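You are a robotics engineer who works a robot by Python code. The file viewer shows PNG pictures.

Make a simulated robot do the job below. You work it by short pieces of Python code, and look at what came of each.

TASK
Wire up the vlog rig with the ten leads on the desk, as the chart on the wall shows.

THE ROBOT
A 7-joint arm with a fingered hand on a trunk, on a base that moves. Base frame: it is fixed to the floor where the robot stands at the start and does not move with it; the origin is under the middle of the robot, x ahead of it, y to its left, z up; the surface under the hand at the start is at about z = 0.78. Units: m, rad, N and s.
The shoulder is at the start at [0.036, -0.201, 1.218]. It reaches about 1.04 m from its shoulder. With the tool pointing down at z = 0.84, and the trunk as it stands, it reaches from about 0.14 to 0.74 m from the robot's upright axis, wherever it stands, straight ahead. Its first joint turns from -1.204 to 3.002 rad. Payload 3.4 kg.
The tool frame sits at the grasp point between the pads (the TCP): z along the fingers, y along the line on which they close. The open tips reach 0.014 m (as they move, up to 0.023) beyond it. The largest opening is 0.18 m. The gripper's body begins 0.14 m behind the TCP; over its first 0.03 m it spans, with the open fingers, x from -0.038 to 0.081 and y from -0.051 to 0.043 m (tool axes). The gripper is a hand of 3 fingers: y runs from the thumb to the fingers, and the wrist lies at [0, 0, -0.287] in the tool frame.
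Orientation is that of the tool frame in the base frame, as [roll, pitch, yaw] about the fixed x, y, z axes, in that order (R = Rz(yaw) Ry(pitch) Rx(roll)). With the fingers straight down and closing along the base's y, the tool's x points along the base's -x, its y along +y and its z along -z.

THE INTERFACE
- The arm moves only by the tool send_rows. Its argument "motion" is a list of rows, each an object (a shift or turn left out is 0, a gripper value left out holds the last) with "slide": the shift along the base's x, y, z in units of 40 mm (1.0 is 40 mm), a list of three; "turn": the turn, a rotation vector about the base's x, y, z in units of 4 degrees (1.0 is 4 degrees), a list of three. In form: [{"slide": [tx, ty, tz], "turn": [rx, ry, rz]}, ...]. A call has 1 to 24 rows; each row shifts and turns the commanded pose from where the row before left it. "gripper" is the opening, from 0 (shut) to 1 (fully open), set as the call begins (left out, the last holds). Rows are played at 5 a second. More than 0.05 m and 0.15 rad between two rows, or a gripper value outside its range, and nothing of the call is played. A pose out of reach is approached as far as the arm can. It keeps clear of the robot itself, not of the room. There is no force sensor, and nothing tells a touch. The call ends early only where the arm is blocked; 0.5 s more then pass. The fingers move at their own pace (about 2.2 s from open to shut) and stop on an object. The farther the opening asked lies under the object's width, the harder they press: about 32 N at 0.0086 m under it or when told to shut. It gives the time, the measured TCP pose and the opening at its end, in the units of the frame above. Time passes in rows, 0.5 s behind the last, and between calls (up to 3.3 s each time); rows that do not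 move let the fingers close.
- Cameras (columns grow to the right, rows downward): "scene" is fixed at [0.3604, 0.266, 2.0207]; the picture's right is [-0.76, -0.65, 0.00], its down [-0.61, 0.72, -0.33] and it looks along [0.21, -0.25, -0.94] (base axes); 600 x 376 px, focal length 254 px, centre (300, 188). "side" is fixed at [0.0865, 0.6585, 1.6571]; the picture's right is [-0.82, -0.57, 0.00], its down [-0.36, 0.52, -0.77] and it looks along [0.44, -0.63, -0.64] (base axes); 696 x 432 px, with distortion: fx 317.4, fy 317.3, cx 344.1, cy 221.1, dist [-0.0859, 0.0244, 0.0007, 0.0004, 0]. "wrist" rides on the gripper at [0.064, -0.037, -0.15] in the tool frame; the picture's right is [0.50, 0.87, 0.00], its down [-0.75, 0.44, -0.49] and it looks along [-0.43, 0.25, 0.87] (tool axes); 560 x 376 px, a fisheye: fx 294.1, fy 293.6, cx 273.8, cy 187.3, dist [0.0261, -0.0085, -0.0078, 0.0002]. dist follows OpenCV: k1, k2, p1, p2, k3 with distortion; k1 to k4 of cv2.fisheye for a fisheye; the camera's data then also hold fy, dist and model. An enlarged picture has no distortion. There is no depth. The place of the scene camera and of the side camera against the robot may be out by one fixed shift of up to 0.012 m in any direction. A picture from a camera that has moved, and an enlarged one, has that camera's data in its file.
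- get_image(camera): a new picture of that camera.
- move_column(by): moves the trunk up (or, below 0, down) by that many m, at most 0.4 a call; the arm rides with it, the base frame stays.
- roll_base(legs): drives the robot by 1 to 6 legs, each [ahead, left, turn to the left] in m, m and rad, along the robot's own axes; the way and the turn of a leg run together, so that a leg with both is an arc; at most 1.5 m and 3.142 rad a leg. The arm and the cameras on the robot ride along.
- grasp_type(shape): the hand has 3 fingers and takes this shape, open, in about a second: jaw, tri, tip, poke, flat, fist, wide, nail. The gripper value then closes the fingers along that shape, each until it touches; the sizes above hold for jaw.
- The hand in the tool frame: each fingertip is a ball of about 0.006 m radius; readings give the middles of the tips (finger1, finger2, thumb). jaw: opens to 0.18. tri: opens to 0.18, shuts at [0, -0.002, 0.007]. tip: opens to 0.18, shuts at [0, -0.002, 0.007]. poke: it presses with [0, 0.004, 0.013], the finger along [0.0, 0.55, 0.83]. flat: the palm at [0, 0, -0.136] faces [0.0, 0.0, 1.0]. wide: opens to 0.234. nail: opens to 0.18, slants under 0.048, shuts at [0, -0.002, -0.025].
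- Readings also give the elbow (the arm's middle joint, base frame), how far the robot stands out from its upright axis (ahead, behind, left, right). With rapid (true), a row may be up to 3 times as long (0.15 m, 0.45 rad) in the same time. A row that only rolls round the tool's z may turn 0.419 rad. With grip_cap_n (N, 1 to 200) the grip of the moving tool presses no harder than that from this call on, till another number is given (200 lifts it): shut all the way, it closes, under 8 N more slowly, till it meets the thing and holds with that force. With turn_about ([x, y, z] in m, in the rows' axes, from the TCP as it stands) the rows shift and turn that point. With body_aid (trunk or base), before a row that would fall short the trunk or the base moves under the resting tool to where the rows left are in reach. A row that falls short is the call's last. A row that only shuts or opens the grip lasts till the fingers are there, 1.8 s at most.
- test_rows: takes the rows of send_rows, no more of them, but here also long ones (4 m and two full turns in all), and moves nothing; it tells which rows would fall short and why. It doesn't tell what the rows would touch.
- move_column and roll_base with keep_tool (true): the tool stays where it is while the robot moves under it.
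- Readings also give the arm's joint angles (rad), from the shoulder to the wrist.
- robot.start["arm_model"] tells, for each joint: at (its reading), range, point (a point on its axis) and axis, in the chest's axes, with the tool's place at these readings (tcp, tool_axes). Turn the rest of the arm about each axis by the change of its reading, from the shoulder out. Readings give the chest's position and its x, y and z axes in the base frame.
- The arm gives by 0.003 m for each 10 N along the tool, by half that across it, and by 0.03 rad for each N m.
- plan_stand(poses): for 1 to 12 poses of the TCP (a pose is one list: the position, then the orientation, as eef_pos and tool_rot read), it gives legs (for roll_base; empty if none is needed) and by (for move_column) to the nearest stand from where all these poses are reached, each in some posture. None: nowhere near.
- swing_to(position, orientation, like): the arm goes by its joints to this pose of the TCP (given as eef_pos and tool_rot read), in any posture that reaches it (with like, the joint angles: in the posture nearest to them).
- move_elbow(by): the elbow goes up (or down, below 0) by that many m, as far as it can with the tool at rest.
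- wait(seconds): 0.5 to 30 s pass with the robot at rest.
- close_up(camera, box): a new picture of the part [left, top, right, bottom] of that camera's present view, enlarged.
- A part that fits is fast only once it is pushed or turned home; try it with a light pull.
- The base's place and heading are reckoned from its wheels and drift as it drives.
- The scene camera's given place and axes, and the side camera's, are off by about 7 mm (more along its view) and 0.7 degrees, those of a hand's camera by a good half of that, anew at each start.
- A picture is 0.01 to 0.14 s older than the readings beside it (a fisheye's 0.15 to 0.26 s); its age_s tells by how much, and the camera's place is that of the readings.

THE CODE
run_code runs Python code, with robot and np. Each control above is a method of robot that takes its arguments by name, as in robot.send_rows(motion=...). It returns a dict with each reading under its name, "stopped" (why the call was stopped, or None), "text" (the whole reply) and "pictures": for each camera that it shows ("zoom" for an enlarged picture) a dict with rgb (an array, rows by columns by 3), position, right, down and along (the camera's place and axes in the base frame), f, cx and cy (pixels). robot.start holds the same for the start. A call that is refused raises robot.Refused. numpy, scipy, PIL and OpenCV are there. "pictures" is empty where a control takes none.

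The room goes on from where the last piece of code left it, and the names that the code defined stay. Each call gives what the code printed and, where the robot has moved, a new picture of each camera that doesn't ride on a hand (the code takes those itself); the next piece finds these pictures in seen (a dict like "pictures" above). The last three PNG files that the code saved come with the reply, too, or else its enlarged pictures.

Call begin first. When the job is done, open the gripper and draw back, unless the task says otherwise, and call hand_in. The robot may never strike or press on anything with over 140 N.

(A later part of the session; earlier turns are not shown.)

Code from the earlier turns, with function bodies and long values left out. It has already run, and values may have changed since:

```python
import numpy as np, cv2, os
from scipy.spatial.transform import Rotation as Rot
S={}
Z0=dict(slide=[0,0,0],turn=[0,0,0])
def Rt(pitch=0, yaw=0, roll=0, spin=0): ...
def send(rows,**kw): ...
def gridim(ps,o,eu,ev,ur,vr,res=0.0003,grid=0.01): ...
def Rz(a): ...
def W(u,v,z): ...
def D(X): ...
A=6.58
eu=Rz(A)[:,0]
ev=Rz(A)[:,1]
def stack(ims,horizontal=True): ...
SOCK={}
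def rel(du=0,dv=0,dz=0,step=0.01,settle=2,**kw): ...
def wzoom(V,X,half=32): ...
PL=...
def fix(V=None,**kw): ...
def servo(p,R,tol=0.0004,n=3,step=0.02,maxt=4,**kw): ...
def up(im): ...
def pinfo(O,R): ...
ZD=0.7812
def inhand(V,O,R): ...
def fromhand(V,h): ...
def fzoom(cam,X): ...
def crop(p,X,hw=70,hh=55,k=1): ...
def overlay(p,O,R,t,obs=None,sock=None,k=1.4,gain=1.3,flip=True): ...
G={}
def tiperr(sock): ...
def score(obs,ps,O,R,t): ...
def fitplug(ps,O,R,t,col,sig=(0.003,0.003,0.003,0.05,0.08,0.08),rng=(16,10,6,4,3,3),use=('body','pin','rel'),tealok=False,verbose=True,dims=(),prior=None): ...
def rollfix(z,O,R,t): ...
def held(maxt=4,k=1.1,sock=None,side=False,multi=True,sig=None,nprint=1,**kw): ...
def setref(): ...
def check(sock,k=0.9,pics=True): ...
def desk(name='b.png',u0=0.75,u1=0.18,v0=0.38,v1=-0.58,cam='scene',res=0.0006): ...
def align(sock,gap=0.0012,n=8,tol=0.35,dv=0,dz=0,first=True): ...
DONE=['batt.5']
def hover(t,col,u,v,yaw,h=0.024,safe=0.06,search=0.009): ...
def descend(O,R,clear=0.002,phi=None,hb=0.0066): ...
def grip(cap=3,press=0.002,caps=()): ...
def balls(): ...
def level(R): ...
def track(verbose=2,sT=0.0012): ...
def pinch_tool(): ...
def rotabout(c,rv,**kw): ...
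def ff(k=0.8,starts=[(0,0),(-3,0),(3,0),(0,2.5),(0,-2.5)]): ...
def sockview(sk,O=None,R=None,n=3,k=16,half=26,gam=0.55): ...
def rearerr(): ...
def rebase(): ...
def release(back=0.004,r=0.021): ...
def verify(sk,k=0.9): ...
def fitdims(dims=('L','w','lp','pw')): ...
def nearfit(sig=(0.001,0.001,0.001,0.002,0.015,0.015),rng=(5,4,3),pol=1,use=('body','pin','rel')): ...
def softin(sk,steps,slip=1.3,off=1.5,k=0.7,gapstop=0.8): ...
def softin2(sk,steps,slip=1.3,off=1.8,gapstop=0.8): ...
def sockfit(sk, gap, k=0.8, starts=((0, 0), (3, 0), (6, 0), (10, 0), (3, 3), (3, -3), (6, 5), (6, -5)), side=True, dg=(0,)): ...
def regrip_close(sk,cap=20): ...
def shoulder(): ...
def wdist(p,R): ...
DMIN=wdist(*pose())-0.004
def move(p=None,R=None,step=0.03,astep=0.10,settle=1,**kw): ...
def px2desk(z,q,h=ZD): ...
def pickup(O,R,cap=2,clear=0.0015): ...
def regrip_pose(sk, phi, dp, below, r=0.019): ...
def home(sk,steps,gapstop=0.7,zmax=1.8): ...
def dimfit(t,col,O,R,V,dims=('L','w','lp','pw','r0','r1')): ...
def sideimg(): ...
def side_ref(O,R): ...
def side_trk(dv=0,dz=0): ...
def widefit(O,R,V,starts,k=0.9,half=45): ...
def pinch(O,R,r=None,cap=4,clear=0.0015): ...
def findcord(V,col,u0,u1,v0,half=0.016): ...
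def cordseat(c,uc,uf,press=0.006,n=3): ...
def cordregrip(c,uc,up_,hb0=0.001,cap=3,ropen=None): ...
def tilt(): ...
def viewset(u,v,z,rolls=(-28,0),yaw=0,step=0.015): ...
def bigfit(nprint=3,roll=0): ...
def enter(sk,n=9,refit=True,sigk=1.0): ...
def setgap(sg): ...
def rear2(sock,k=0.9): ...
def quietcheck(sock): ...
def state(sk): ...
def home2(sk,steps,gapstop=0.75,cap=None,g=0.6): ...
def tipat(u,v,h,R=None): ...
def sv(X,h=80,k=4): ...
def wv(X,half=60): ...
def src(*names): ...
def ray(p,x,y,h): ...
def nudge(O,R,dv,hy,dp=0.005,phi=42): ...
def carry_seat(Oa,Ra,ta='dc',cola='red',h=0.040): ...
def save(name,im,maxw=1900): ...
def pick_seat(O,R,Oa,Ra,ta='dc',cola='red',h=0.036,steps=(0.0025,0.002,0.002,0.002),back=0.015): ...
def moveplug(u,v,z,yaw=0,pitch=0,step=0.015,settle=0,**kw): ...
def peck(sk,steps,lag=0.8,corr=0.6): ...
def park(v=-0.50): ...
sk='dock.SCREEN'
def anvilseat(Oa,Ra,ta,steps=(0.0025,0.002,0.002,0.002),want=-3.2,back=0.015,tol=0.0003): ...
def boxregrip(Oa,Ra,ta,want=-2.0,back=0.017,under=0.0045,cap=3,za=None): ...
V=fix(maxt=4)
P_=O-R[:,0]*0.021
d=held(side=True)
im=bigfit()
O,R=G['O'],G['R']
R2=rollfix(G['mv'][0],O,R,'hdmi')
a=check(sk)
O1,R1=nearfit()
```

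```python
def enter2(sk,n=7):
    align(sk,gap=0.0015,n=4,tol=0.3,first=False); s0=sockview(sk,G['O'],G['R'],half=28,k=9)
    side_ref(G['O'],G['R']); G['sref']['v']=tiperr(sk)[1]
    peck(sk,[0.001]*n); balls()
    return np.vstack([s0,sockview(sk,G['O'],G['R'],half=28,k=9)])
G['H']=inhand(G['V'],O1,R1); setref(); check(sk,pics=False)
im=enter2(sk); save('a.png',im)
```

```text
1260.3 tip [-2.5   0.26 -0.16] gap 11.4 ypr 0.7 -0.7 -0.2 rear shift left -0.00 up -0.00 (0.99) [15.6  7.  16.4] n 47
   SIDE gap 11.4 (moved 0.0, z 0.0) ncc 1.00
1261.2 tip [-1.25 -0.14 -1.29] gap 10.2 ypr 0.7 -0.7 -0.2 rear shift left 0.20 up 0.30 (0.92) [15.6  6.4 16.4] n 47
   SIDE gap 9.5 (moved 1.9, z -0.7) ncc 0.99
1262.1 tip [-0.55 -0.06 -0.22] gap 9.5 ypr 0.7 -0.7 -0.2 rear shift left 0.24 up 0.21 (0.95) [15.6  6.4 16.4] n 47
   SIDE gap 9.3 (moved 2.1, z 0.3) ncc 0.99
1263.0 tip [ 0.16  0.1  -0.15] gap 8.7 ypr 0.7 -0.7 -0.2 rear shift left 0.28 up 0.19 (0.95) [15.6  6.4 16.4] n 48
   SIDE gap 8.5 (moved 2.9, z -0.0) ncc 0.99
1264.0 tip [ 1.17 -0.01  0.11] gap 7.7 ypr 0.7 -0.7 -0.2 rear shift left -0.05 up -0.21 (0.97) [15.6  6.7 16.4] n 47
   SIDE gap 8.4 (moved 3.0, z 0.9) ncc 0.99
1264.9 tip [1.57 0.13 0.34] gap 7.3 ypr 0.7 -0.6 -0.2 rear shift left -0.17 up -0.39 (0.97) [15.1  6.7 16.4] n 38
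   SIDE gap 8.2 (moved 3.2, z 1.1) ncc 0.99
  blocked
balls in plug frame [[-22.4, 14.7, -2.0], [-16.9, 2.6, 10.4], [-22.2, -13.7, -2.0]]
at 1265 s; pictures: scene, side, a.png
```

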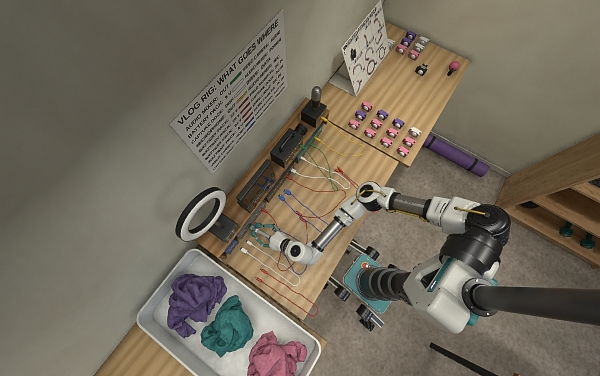

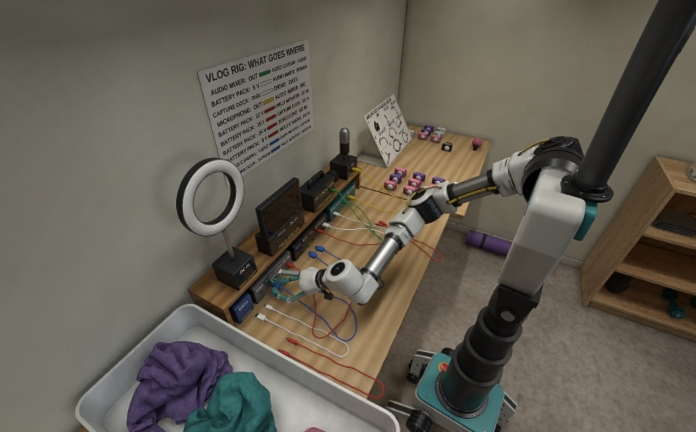

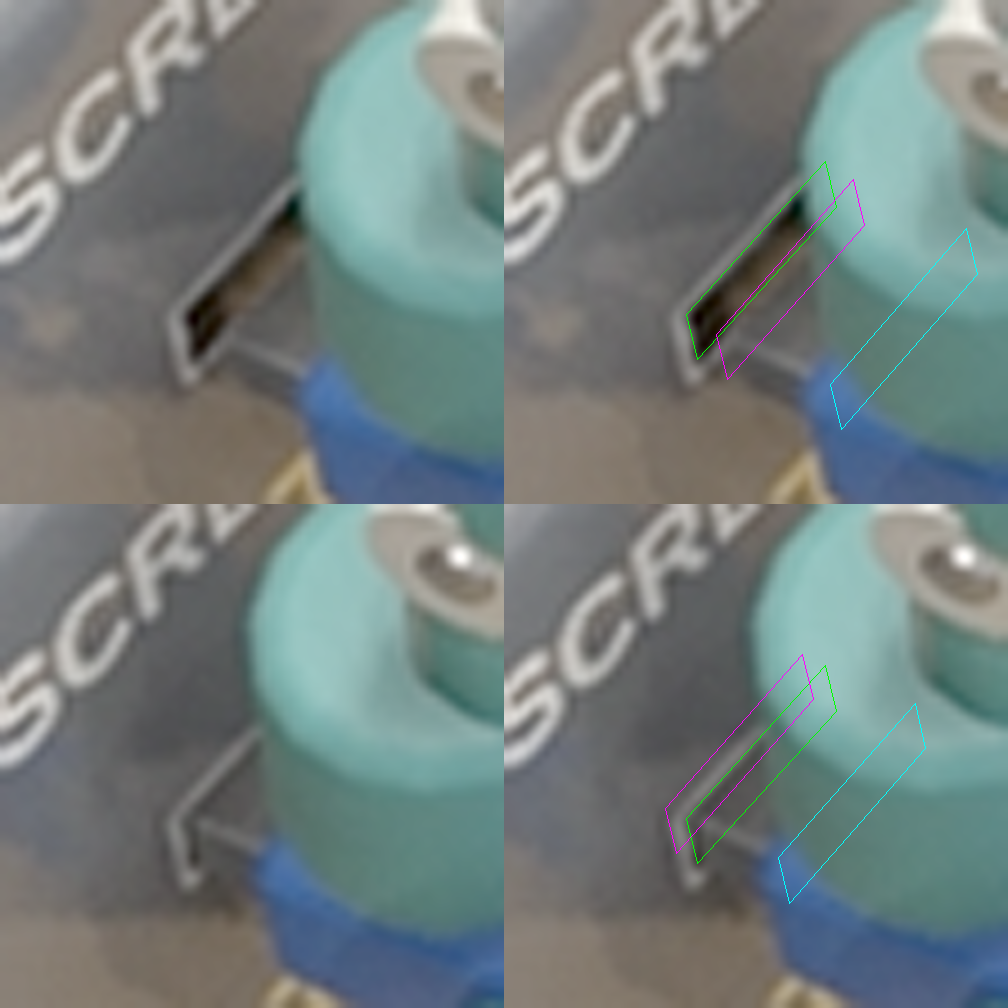

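```python
G['zmax']=2.0
ims=home2(sk,[0.0015]*5,cap=14); save('a.png',ims[-1])
```

```text
1266.2 hand gap 6.4   SIDE gap 7.0 (moved 4.4, z 1.4) ncc 0.98
   rear off v 0.03 z 1.55 sc 121 pads x -21.6 z 0.1 top x -17.4
1267.4 hand gap 6.9   SIDE gap 6.7 (moved 4.7, z 0.2) ncc 0.97
   rear off v -0.26 z 0.42 sc 106 pads x -21.8 z -0.0 top x -17.4
1268.3 hand gap 6.7   SIDE gap 5.9 (moved 5.5, z -1.1) ncc 0.97
   rear off v -0.91 z -1.15 sc 112 pads x -22.6 z 1.4 top x -18.6
1269.2 hand gap 5.4   SIDE gap 4.5 (moved 6.9, z -2.5) ncc 0.97
   rear off v -1.35 z -2.02 sc 107 pads x -23.3 z 2.4 top x -20.8
at 1269 s; pictures: scene, side, a.png
```

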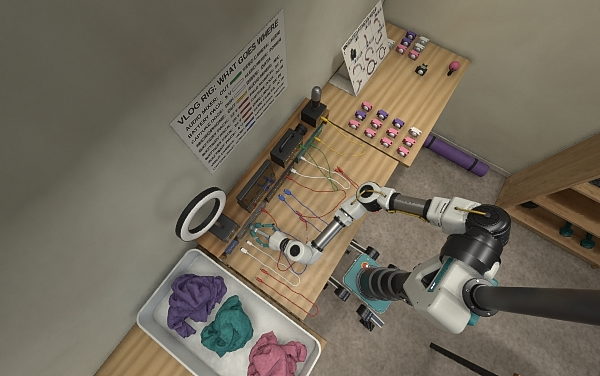

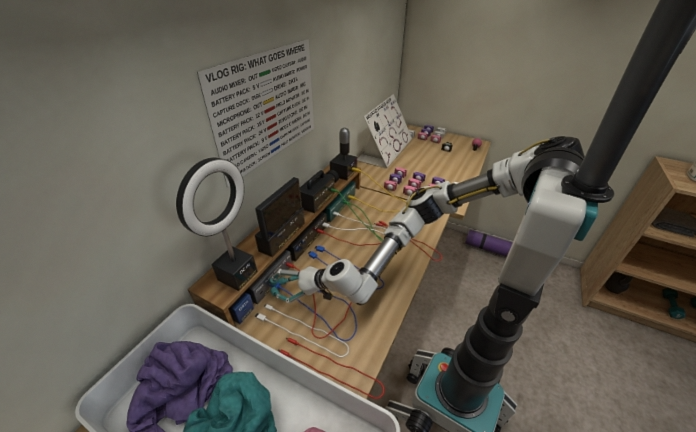

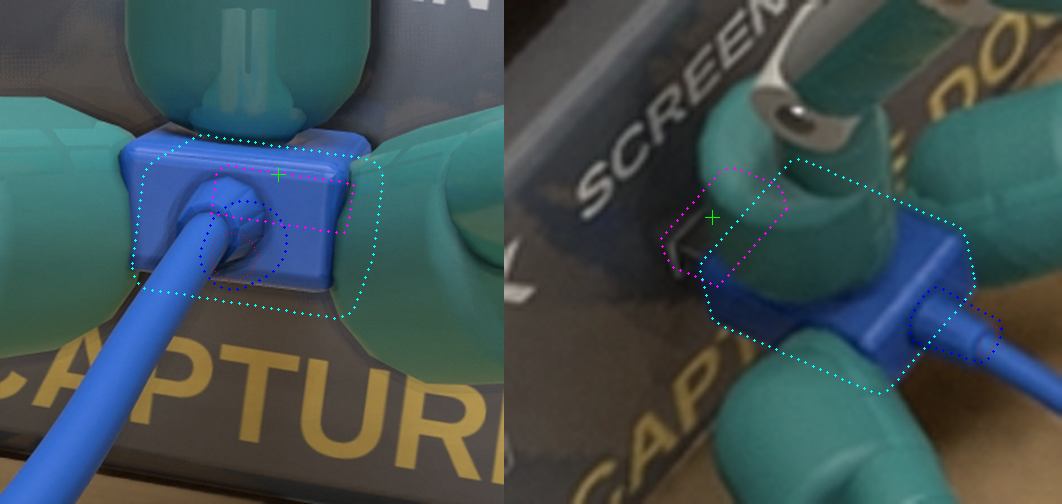

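```python
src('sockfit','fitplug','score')
V=fix(maxt=4); O=W(SOCK[sk][0]-0.006,SOCK[sk][1],SOCK[sk][2]); R=Rz(A)
im=widefit(O,R,V,[(0,0,0,0,0),(0.001,0,0,0,0),(-0.001,0,0,0,0),(0,0,0,-3,0),(0,0,0,3,0)],half=36); save('a.png',im)
```

```text
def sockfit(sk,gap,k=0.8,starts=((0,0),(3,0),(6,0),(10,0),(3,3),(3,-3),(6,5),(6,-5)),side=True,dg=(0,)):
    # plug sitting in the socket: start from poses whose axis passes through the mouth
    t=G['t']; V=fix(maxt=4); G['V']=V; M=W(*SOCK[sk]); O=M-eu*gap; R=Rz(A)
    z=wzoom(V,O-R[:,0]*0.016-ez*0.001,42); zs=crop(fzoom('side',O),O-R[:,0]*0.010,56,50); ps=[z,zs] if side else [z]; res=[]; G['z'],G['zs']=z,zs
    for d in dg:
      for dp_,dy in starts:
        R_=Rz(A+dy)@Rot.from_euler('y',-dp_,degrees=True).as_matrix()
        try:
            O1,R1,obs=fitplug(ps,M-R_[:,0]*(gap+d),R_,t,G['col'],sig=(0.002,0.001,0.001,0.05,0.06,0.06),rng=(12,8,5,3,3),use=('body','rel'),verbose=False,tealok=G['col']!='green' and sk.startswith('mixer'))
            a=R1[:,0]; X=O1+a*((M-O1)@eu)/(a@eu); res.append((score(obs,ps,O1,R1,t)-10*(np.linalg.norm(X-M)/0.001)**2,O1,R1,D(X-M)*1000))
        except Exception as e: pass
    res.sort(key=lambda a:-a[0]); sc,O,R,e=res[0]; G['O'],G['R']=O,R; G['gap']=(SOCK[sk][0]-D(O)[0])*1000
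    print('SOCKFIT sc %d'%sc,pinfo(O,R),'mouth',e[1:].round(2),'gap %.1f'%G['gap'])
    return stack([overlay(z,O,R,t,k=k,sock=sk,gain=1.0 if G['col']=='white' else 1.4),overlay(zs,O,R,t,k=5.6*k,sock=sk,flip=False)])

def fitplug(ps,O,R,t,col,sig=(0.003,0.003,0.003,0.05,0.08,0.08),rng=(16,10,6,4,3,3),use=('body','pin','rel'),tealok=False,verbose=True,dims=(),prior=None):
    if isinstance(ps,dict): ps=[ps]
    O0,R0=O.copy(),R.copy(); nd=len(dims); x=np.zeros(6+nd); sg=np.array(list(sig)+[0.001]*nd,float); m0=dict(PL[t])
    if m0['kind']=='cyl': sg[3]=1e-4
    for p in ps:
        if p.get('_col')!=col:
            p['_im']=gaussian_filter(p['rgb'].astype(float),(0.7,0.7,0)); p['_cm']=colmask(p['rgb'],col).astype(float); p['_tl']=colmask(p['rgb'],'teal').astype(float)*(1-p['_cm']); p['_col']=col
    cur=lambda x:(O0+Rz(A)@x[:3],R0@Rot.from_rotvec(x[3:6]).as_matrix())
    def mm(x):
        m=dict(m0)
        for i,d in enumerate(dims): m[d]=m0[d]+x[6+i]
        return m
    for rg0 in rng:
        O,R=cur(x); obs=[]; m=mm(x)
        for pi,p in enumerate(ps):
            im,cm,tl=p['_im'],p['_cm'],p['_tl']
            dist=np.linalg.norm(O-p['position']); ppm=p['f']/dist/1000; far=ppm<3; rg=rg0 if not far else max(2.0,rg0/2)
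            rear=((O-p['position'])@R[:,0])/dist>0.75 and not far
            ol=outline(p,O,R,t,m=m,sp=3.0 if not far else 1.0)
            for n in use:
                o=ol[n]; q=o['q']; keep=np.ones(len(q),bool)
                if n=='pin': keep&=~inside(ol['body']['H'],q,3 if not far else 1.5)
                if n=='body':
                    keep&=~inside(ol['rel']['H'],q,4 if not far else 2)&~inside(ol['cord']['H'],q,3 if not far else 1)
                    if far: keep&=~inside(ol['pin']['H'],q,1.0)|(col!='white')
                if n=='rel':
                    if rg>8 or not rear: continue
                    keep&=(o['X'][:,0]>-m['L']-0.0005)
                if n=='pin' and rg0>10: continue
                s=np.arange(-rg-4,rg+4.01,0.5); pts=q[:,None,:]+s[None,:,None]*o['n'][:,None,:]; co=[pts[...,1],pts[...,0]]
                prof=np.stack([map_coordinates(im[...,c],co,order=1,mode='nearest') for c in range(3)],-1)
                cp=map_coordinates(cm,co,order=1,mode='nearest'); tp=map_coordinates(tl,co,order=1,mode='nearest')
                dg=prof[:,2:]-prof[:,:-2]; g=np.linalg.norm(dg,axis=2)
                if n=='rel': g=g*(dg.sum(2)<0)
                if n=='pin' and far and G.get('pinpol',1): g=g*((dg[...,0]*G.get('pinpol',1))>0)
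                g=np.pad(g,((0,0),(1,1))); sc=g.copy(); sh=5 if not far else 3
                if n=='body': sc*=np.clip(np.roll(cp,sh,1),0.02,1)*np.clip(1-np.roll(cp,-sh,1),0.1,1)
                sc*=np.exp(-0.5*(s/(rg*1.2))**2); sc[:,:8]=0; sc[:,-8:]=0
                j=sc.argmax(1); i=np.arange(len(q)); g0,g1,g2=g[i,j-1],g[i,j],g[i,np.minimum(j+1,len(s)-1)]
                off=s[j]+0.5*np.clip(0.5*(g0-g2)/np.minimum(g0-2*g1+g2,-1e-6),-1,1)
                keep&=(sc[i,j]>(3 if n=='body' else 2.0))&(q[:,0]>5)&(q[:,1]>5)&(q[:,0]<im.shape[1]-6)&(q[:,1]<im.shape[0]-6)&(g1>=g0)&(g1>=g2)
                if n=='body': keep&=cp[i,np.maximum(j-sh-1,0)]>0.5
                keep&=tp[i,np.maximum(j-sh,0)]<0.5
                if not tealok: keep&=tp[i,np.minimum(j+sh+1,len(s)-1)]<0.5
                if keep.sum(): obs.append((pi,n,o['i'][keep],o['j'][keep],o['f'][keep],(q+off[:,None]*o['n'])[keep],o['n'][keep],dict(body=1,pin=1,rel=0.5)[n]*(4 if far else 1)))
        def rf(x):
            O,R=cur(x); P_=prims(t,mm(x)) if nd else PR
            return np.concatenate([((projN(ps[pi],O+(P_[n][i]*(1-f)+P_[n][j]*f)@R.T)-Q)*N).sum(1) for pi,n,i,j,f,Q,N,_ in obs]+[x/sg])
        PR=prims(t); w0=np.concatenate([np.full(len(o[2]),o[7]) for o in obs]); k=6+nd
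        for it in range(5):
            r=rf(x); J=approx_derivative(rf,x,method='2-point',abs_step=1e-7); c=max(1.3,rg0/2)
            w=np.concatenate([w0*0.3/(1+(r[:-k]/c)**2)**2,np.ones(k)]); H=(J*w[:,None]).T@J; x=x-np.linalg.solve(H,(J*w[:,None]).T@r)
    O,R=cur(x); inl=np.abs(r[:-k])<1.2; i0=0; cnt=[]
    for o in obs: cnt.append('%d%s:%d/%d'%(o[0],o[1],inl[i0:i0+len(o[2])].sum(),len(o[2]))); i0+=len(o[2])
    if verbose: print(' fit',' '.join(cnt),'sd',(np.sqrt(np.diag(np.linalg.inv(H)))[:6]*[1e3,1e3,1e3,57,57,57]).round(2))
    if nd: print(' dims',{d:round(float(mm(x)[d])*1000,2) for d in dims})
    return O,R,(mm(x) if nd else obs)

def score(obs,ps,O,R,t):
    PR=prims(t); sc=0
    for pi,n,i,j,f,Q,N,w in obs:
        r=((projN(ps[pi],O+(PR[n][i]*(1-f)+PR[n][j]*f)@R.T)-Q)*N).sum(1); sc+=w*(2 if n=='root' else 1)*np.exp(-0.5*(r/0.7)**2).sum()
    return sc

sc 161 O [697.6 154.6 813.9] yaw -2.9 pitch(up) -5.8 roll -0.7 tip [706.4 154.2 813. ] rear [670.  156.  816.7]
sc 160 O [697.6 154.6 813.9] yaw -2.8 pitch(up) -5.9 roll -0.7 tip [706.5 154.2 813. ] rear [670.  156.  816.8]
at 1269 s; pictures: a.png
```

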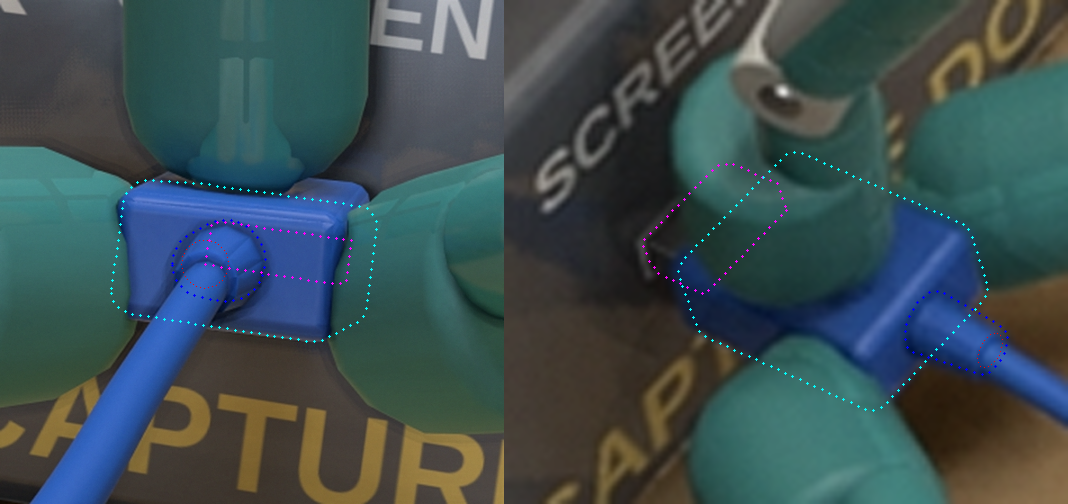

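```python
def mouthfit(sk,gaps,starts=((0,0),),V=None,k=0.9,roll=0,verbose=1,rng=(10,7,5,3,3),pics=True):
    t=G['t']; V=V or fix(maxt=4); G['V']=V; M=W(*SOCK[sk]); O=M-eu*np.mean(gaps)/1000; R=Rz(A)
    z=wzoom(V,O-R[:,0]*0.02,36); zs=crop(fzoom('side',O),O-R[:,0]*0.012,60,54); ps=[z,zs]; res=[]; G['z'],G['zs']=z,zs
    for g in gaps:
      for dp_,dy in starts:
        R_=Rz(A+dy)@Rot.from_euler('yx',[-dp_,roll],degrees=True).as_matrix()
        try:
            O1,R1,obs=fitplug(ps,M-R_[:,0]*g/1000,R_,t,G['col'],sig=(0.002,0.00004,0.00004,0.02,0.06,0.06),rng=rng,use=('body','rel'),verbose=False)
            res.append((score(obs,ps,O1,R1,t),O1,R1))
        except Exception as e: pass
    res.sort(key=lambda a:-a[0]); sc,O,R=res[0]; G['O'],G['R']=O,R; G['gap']=(SOCK[sk][0]-D(O)[0])*1000; G['H']=inhand(V,O,R); G['re']=(D(O-R[:,0]*PL[t]['L'])-SOCK[sk])*1000
    b=((np.array(S['fingertips'])-G['H'][0])@G['H'][1]*1000); G['b']=b
    for s,o,r in res[:verbose]: print('%.1f MOUTH sc %d gap %.1f'%(S['t'],s,(SOCK[sk][0]-D(o)[0])*1000),pinfo(o,r)[-34:],'rear',((D(o-r[:,0]*PL[t]['L'])-SOCK[sk])*1000)[1:].round(2),'pads x %.1f z %.1f %.1f top x %.1f'%(b[[0,2],0].mean(),b[0,2],b[2,2],b[1,0]))
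    return stack([overlay(z,O,R,t,k=k,sock=sk,gain=1.0 if G['col']=='white' else 1.4),overlay(zs,O,R,t,k=5.2*k,sock=sk,flip=False)])
im=mouthfit(sk,(4,5,6,7,8),starts=((0,0),(-2,0),(0,-2)),verbose=8); save('a.png',im)
```

```text
1269.2 MOUTH sc 139 gap 6.2 ] yaw -1.6 pitch(up) 0.5 roll -1.6 rear [ 0.78 -0.06] pads x -21.8 z 0.1 0.5 top x -19.2
1269.2 MOUTH sc 135 gap 6.2 ] yaw -1.6 pitch(up) 0.5 roll -1.7 rear [ 0.77 -0.05] pads x -21.8 z 0.1 0.5 top x -19.2
1269.2 MOUTH sc 134 gap 6.1 ] yaw -1.6 pitch(up) 0.1 roll -1.3 rear [ 0.78 -0.05] pads x -21.8 z 0.1 0.5 top x -19.2
1269.2 MOUTH sc 132 gap 6.1 ] yaw -1.6 pitch(up) 0.6 roll -1.7 rear [ 0.8  -0.06] pads x -21.8 z 0.1 0.5 top x -19.2
1269.2 MOUTH sc 132 gap 6.1 ] yaw -1.6 pitch(up) 0.0 roll -1.6 rear [ 0.77 -0.01] pads x -21.8 z 0.1 0.5 top x -19.2
1269.2 MOUTH sc 132 gap 6.2 ] yaw -1.0 pitch(up) 0.1 roll -1.9 rear [ 0.78 -0.03] pads x -21.8 z 0.1 0.5 top x -19.2
1269.2 MOUTH sc 128 gap 6.2 ] yaw -1.6 pitch(up) 0.7 roll -1.7 rear [ 0.76 -0.05] pads x -21.8 z 0.1 0.5 top x -19.2
1269.2 MOUTH sc 128 gap 6.1  yaw -1.6 pitch(up) -0.0 roll -1.7 rear [0.79 0.01] pads x -21.8 z 0.1 0.5 top x -19.2
at 1269 s; pictures: a.png
```

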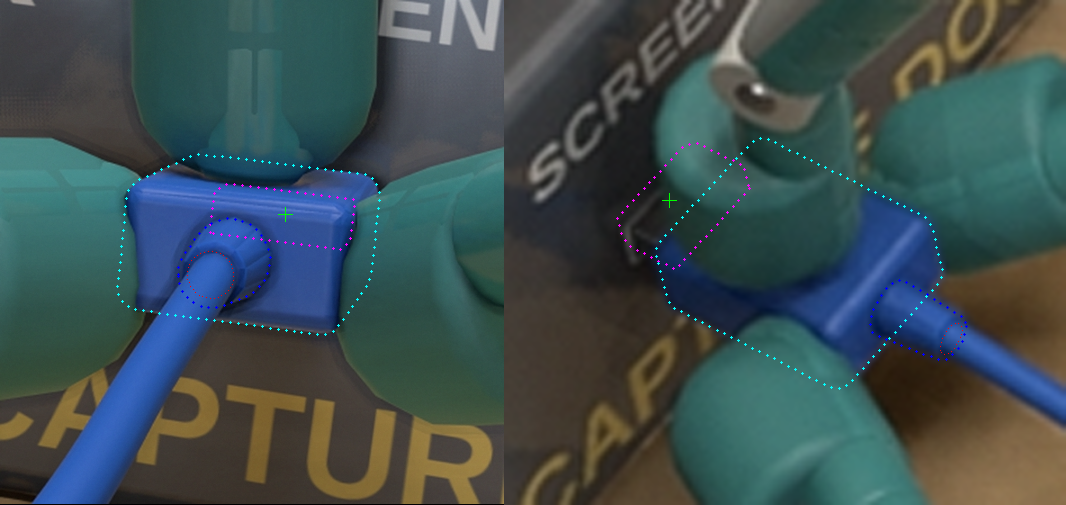

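```python
def home3(sk,steps,cap=None,g=0.5,gapstop=0.6,zmax=2.5):
    im=None
    if cap:
        send([Z0],gripper=0.0,grip_cap_n=min(cap,5)); send([Z0]*4,grip_cap_n=cap); gp=G['gap']; im=mouthfit(sk,(gp-1,gp,gp+1))
    for du in steps:
        e=np.clip(G['re']/1000,-0.001,0.001); rel(du=du,dv=-g*e[1],dz=-g*e[2],step=0.001,settle=2); gp=G['gap']
        im=mouthfit(sk,[max(0,x) for x in (gp-4,gp-2.5,gp-1.2,gp)]); b=G['b']
        if G['gap']<gapstop or np.abs(G['re'][1:]).max()>2.2 or b[[0,2],2].mean()>zmax or b[1,0]>-8: break
    return im
im=home3(sk,[0.002]*5); save('a.png',im)
```

```text
1270.3 MOUTH sc 120 gap 6.1  yaw -1.6 pitch(up) -0.5 roll -1.1 rear [0.81 0.24] pads x -21.2 z -0.1 0.7 top x -18.8
1271.5 MOUTH sc 125 gap 5.1  yaw -2.3 pitch(up) -0.7 roll -1.4 rear [1.12 0.35] pads x -21.1 z 0.3 0.9 top x -18.6
1273.2 MOUTH sc 146 gap 4.3  yaw -2.2 pitch(up) -1.5 roll -1.4 rear [1.06 0.71] pads x -21.0 z 0.2 0.9 top x -18.6
1274.9 MOUTH sc 115 gap 0.2  yaw -0.6 pitch(up) -0.9 roll -2.1 rear [0.28 0.44] pads x -21.1 z 0.2 0.4 top x -18.0
at 1275 s; pictures: scene, side, a.png
```

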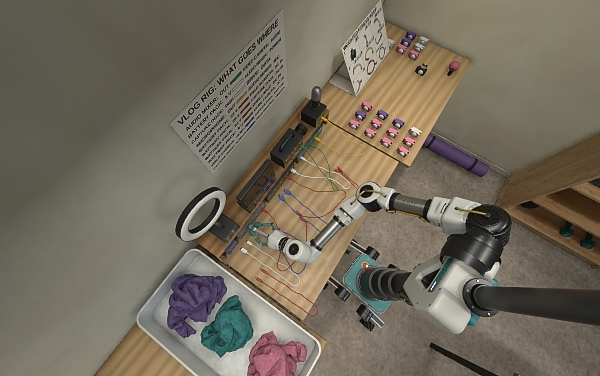

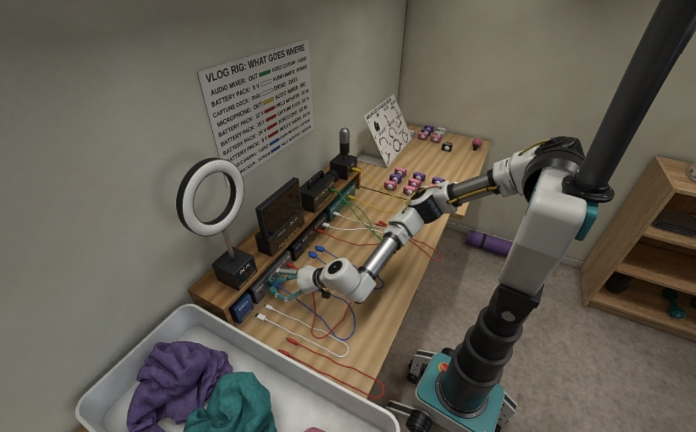

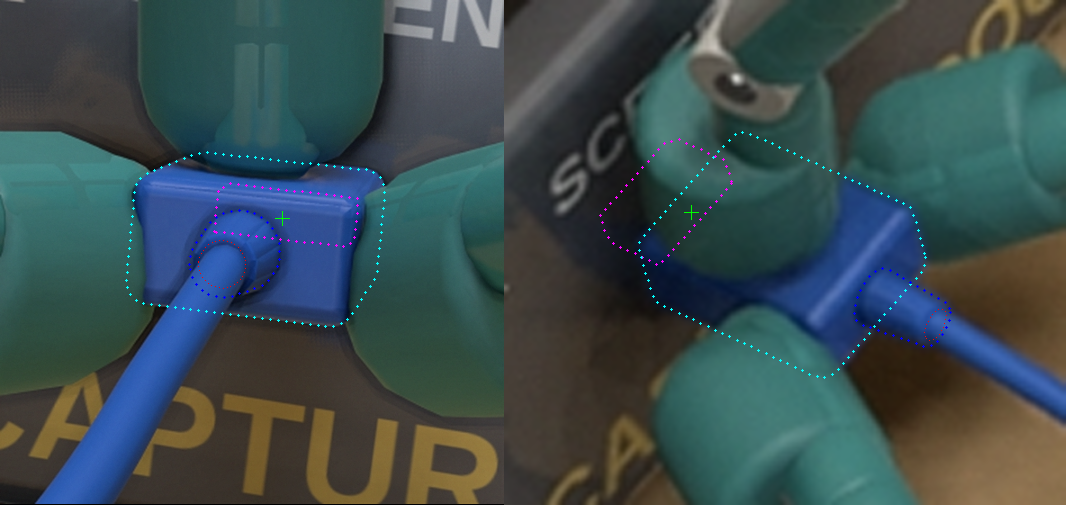

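```python
home3(sk,[0.0012]); release(back=0.003,r=0.025); im=verify(sk); save('a.png',im)
```

```text
1276.4 MOUTH sc 111 gap 0.2  yaw -0.5 pitch(up) -0.4 roll -1.8 rear [0.25 0.21] pads x -20.9 z 0.0 0.5 top x -17.2
VERIFY sc 374 O [703.9 155.5 816.2] yaw -0.1 pitch(up) 0.5 roll -1.9 gap 0.2 [(373, np.float64(0.2)), (372, np.float64(0.2))]
at 1283 s; pictures: scene, side, a.png
```

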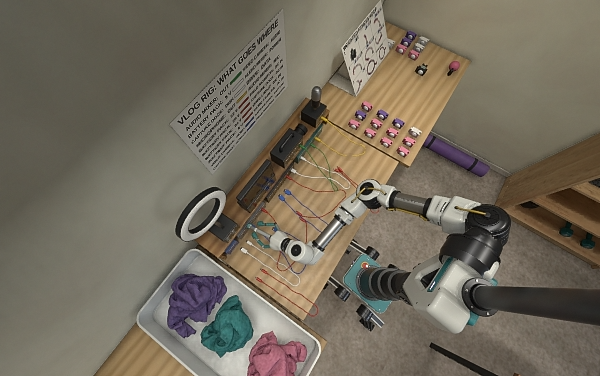

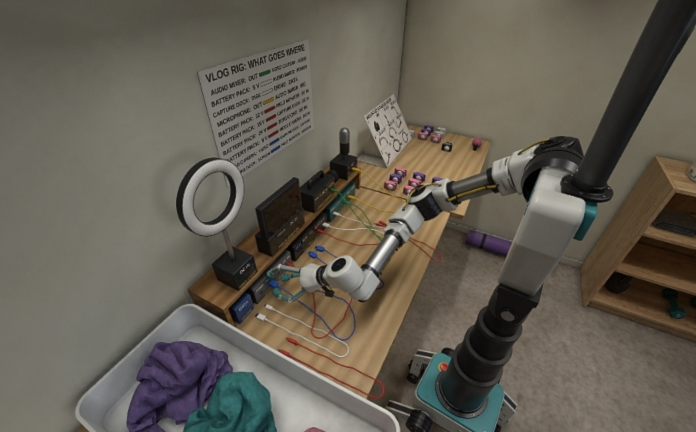

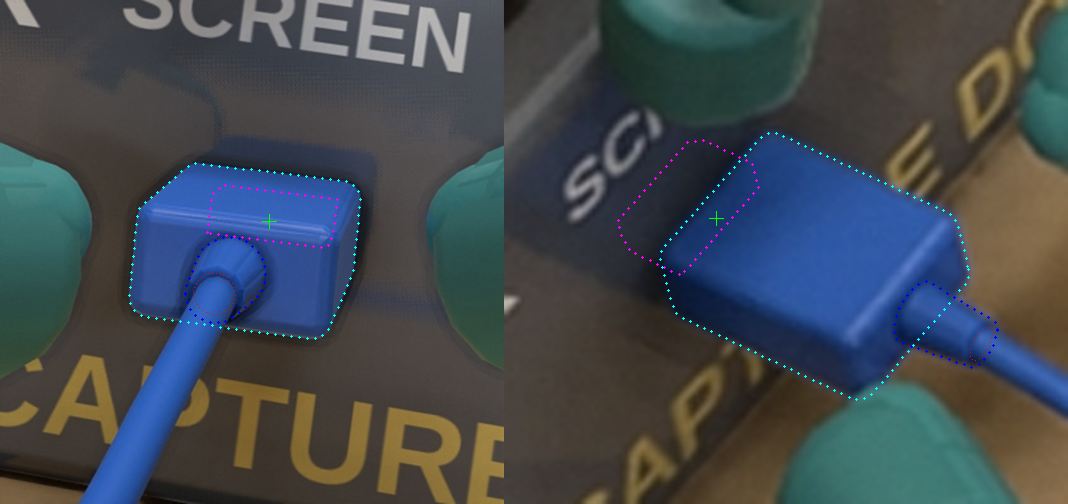

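```python
DONE.append(sk); park(); desk('b.png',v1=-0.40,res=0.0005)
```

```text
at 1291 s; pictures: scene, side, b.png
```

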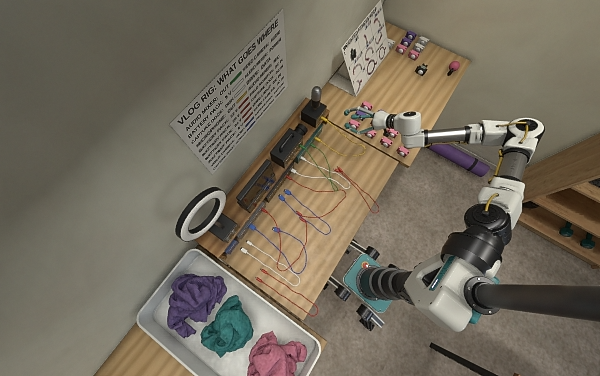

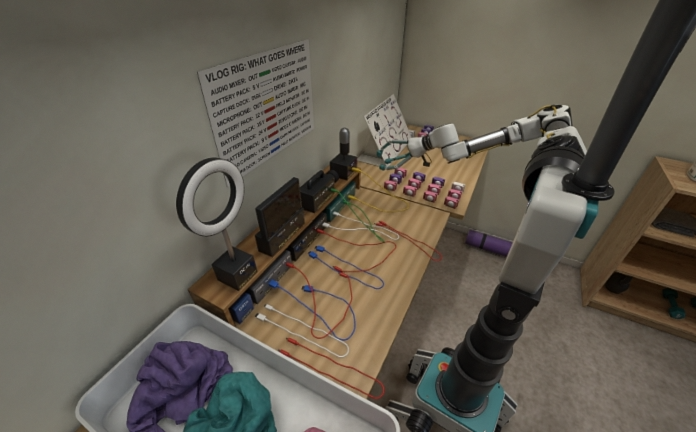

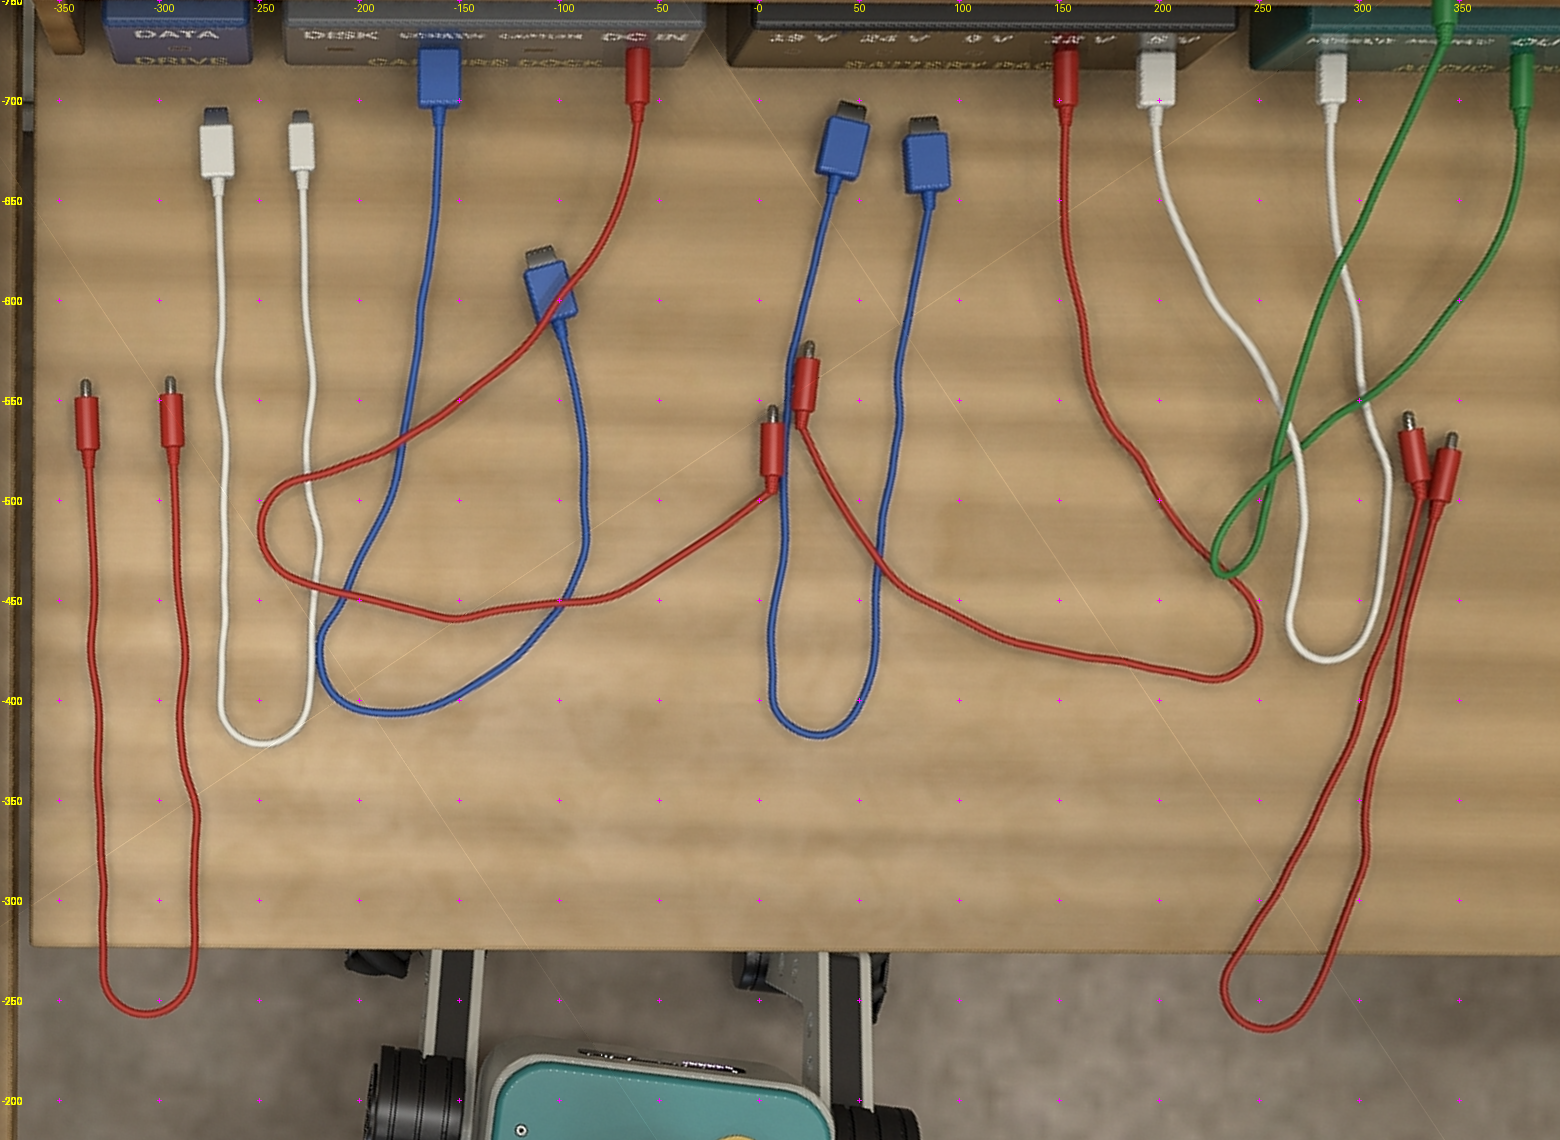

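```python
print(DMIN); send([Z0],gripper=0.0,grip_cap_n=3)
Rp=Rt(32,A+10,0,30)
move(W(0.58,-0.1,0.99),Rt(55,A,0,30),settle=0); move(tipat(0.632,0.115,0.075),Rp,settle=3); V=fix(maxt=5); print(V['n'])
z=wzoom(V,W(0.60,0.09,ZD),100); zs=crop(fzoom('side',W(0.61,0.09,ZD)),W(0.61,0.09,ZD+0.01),150,130)
g=gridim([z],W(0,0,ZD+0.012),-ev,-eu,(-0.17,-0.02),(-0.68,-0.53),res=0.00025,grid=0.01)
save('a.png',stack([g,up(z['rgb']),cv2.resize(zs['rgb'],None,fx=2,fy=2)]))
```

```text
0.3447295459886606
72
at 1299 s; pictures: scene, side, a.png
```

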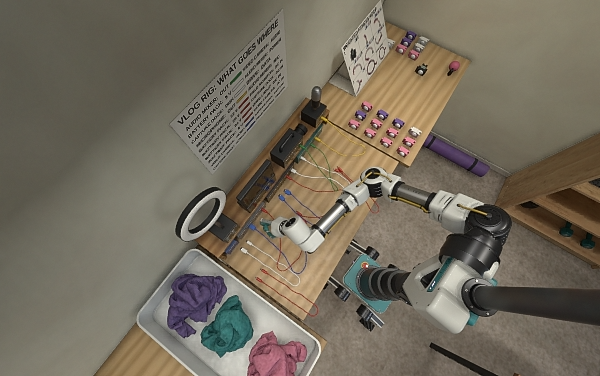

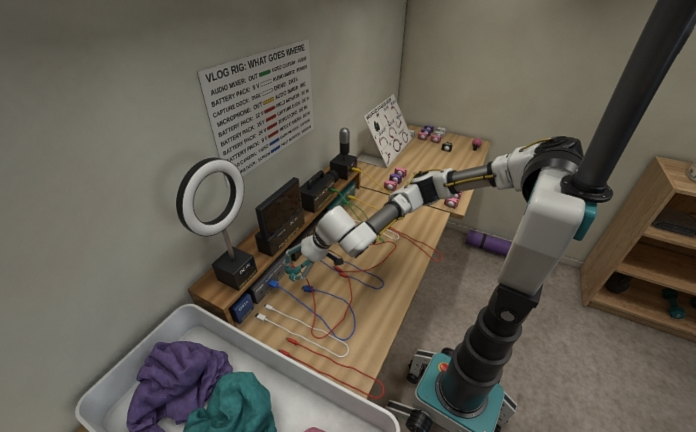

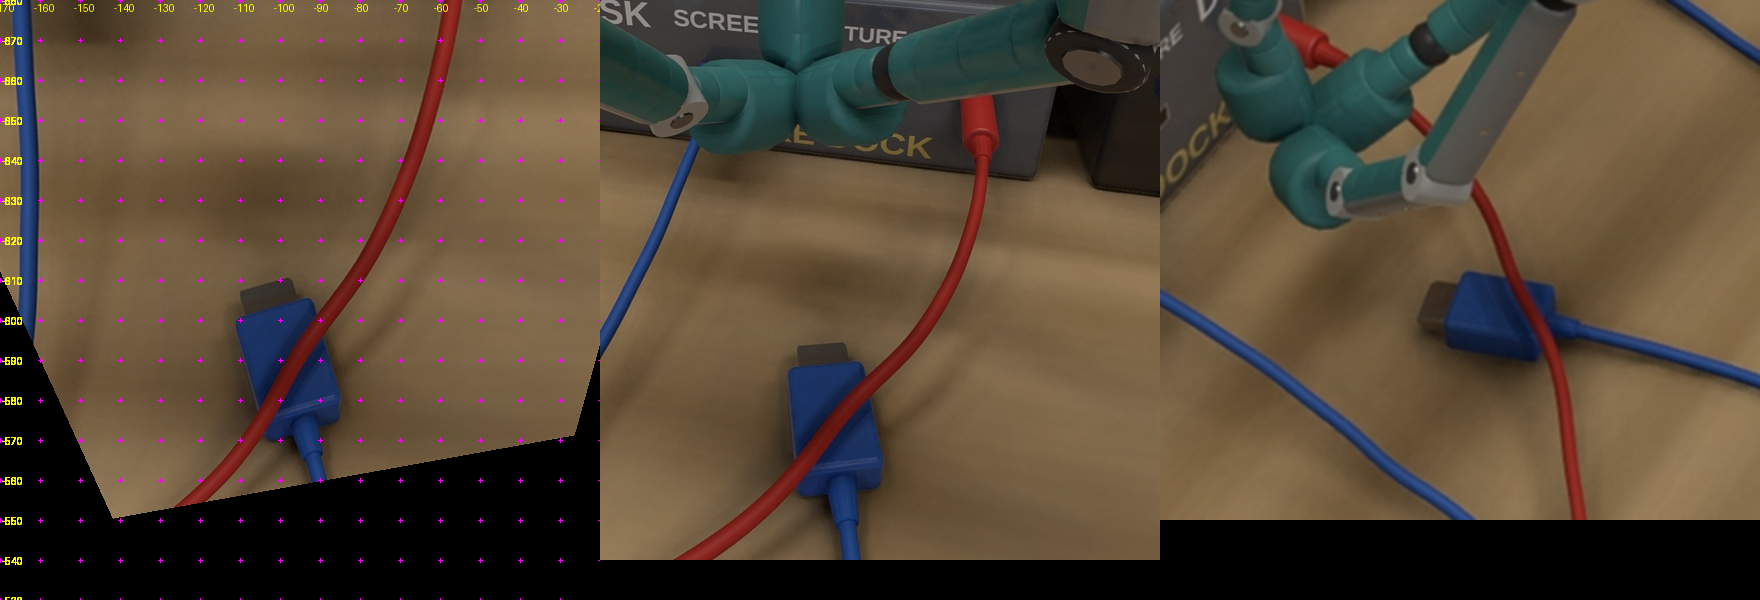

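```python
servo(tipat(0.636,0.102,0.030),Rp,n=1); servo(tipat(0.636,0.102,0.014),Rp,n=1,step=0.006)
move(tipat(0.615,0.060,0.013),Rp,step=0.008,settle=0); move(tipat(0.570,0.045,0.010),Rp,step=0.008,settle=2)
V=fix(maxt=4); z=wzoom(V,W(0.57,0.07,ZD),130); zs=crop(fzoom('side',W(0.58,0.09,ZD)),W(0.58,0.09,ZD+0.01),150,130)
save('a.png',stack([up(z['rgb']),cv2.resize(zs['rgb'],None,fx=2,fy=2)]))
```

```text
servo [-0.88 -0.95  0.76] [0.06 0.23 0.37] 56
 servo [-0.76  1.04 -1.03] [ 0.1   0.24 -0.12] 58
at 1307 s; pictures: scene, side, a.png
```

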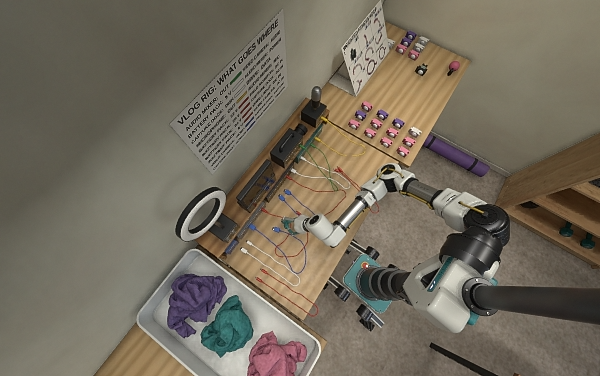

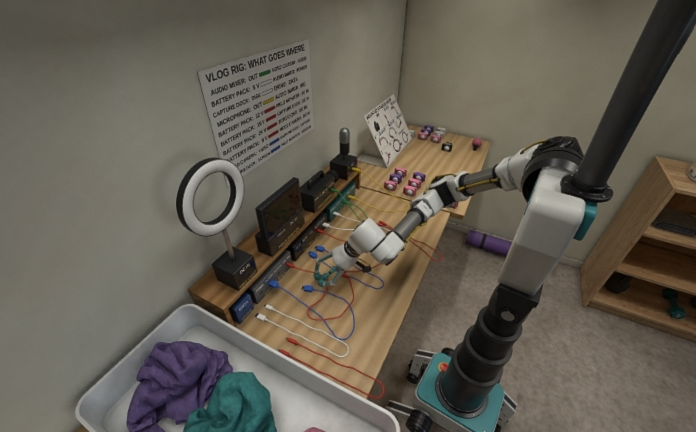

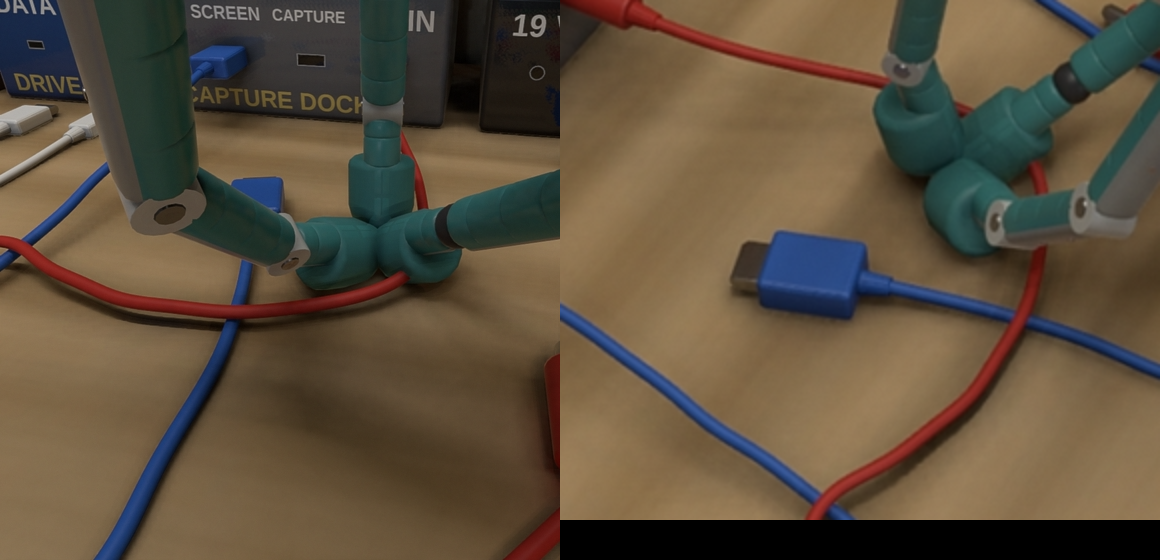

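```python
move(tipat(0.51,0.050,0.0085),Rp,step=0.008,settle=1); move(tipat(0.522,0.056,0.0095),Rp,step=0.008,settle=0); rel(dz=0.045,step=0.012)
fix(maxt=4); sk='mon.VIDEO'; PHI=55
O,R,im=hover('hdmi','blue',0.604,0.102,14,safe=0.05,search=0.005)
V=fix(maxt=3); z=wzoom(V,W(0.57,0.13,ZD),140); save('a.png',stack([im,up(z['rgb'])]))
```

```text
coarse [603.3 101.3  17.1] -0.9
 fit 0body:177/185 0rel:32/35 sd [0.27 0.08 0.09 0.2  0.13 0.12]
O [604.3 101.7 786.6] yaw 17.5 pitch(up) -0.4 roll -0.0
at 1319 s; pictures: scene, side, a.png
```

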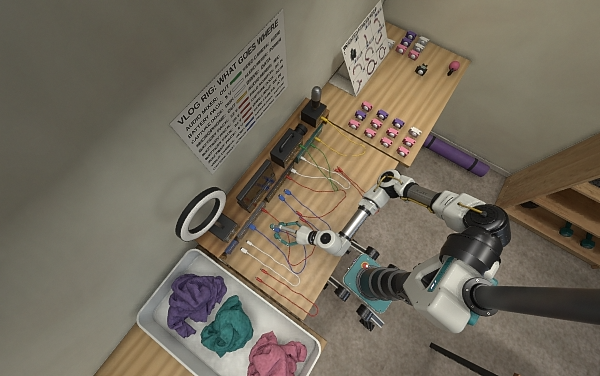

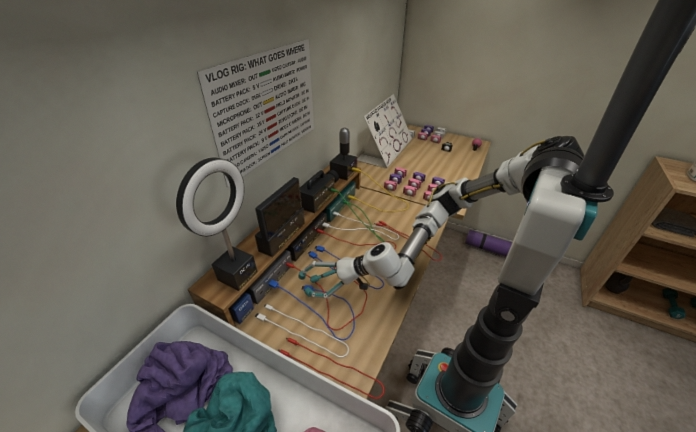

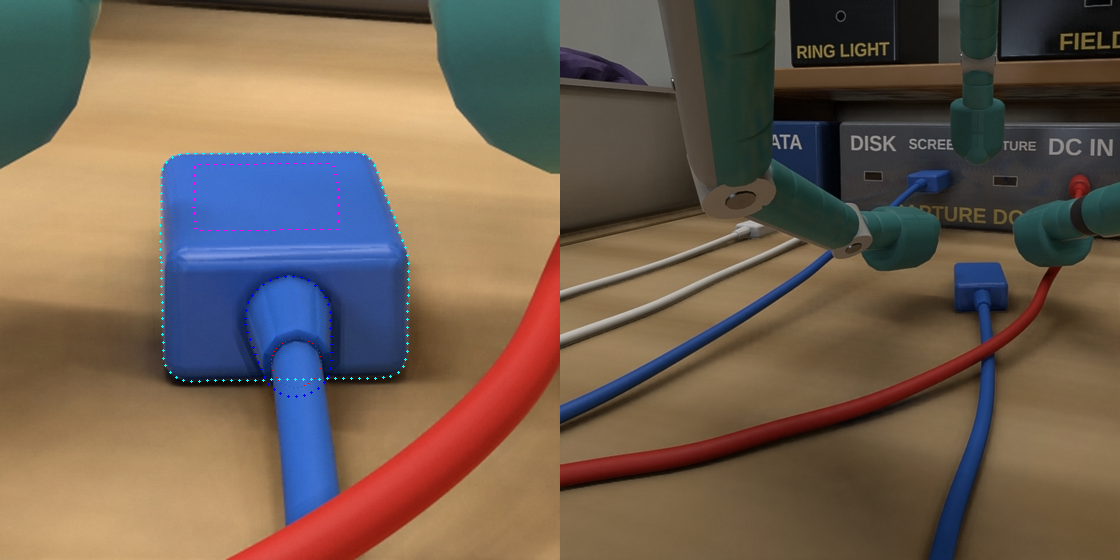

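```python
im2=descend(O,level(R),clear=0.0015,hb=0.0058); im3=grip(cap=2,press=0.0); balls()
rel(dz=0.003,step=0.001,settle=0); rel(dz=0.012,step=0.004); c=held(side=True,k=0.8); balls()
save('a.png',stack([im2,im3,c]))
```

```text
servo [-0.16 -0.91  0.45] [ 0.12  0.11 -0.23] 83
 servo [0.49 0.78 0.03] [-0.24 -0.09 -0.17] 86
 down (array([ 0.62, -0.07,  0.46]), array([-0.18, -0.17,  0.42])) [20.3 20.7 19.9]
 fit 0body:215/218 0rel:18/33 sd [0.23 0.08 0.04 0.15 0.1  0.12]
O [604.8 101.6 786.5] yaw 17.8 pitch(up) -0.7 roll -0.2
 fit 0body:100/101 0rel:25/41 sd [0.34 0.12 0.06 0.19 0.16 0.15]
gripped O [605.6 101.4 786.4] yaw 17.2 pitch(up) -0.7 roll -0.1 [ 0.6  -0.03 -0.27] [17.8  3.  17.1]
balls in plug frame [[-20.6, 16.0, 1.5], [-13.7, 1.1, 10.6], [-20.7, -14.4, 1.4]]
1327.3 sc 297 O [605.1 100.1 798.9] yaw 15.8 pitch(up) -0.4 roll -0.9 [17.8  1.4 17.1] n 76
balls in plug frame [[-21.0, 16.1, 1.7], [-15.1, 0.3, 9.7], [-20.4, -14.4, 1.2]]
at 1327 s; pictures: scene, side, a.png
```

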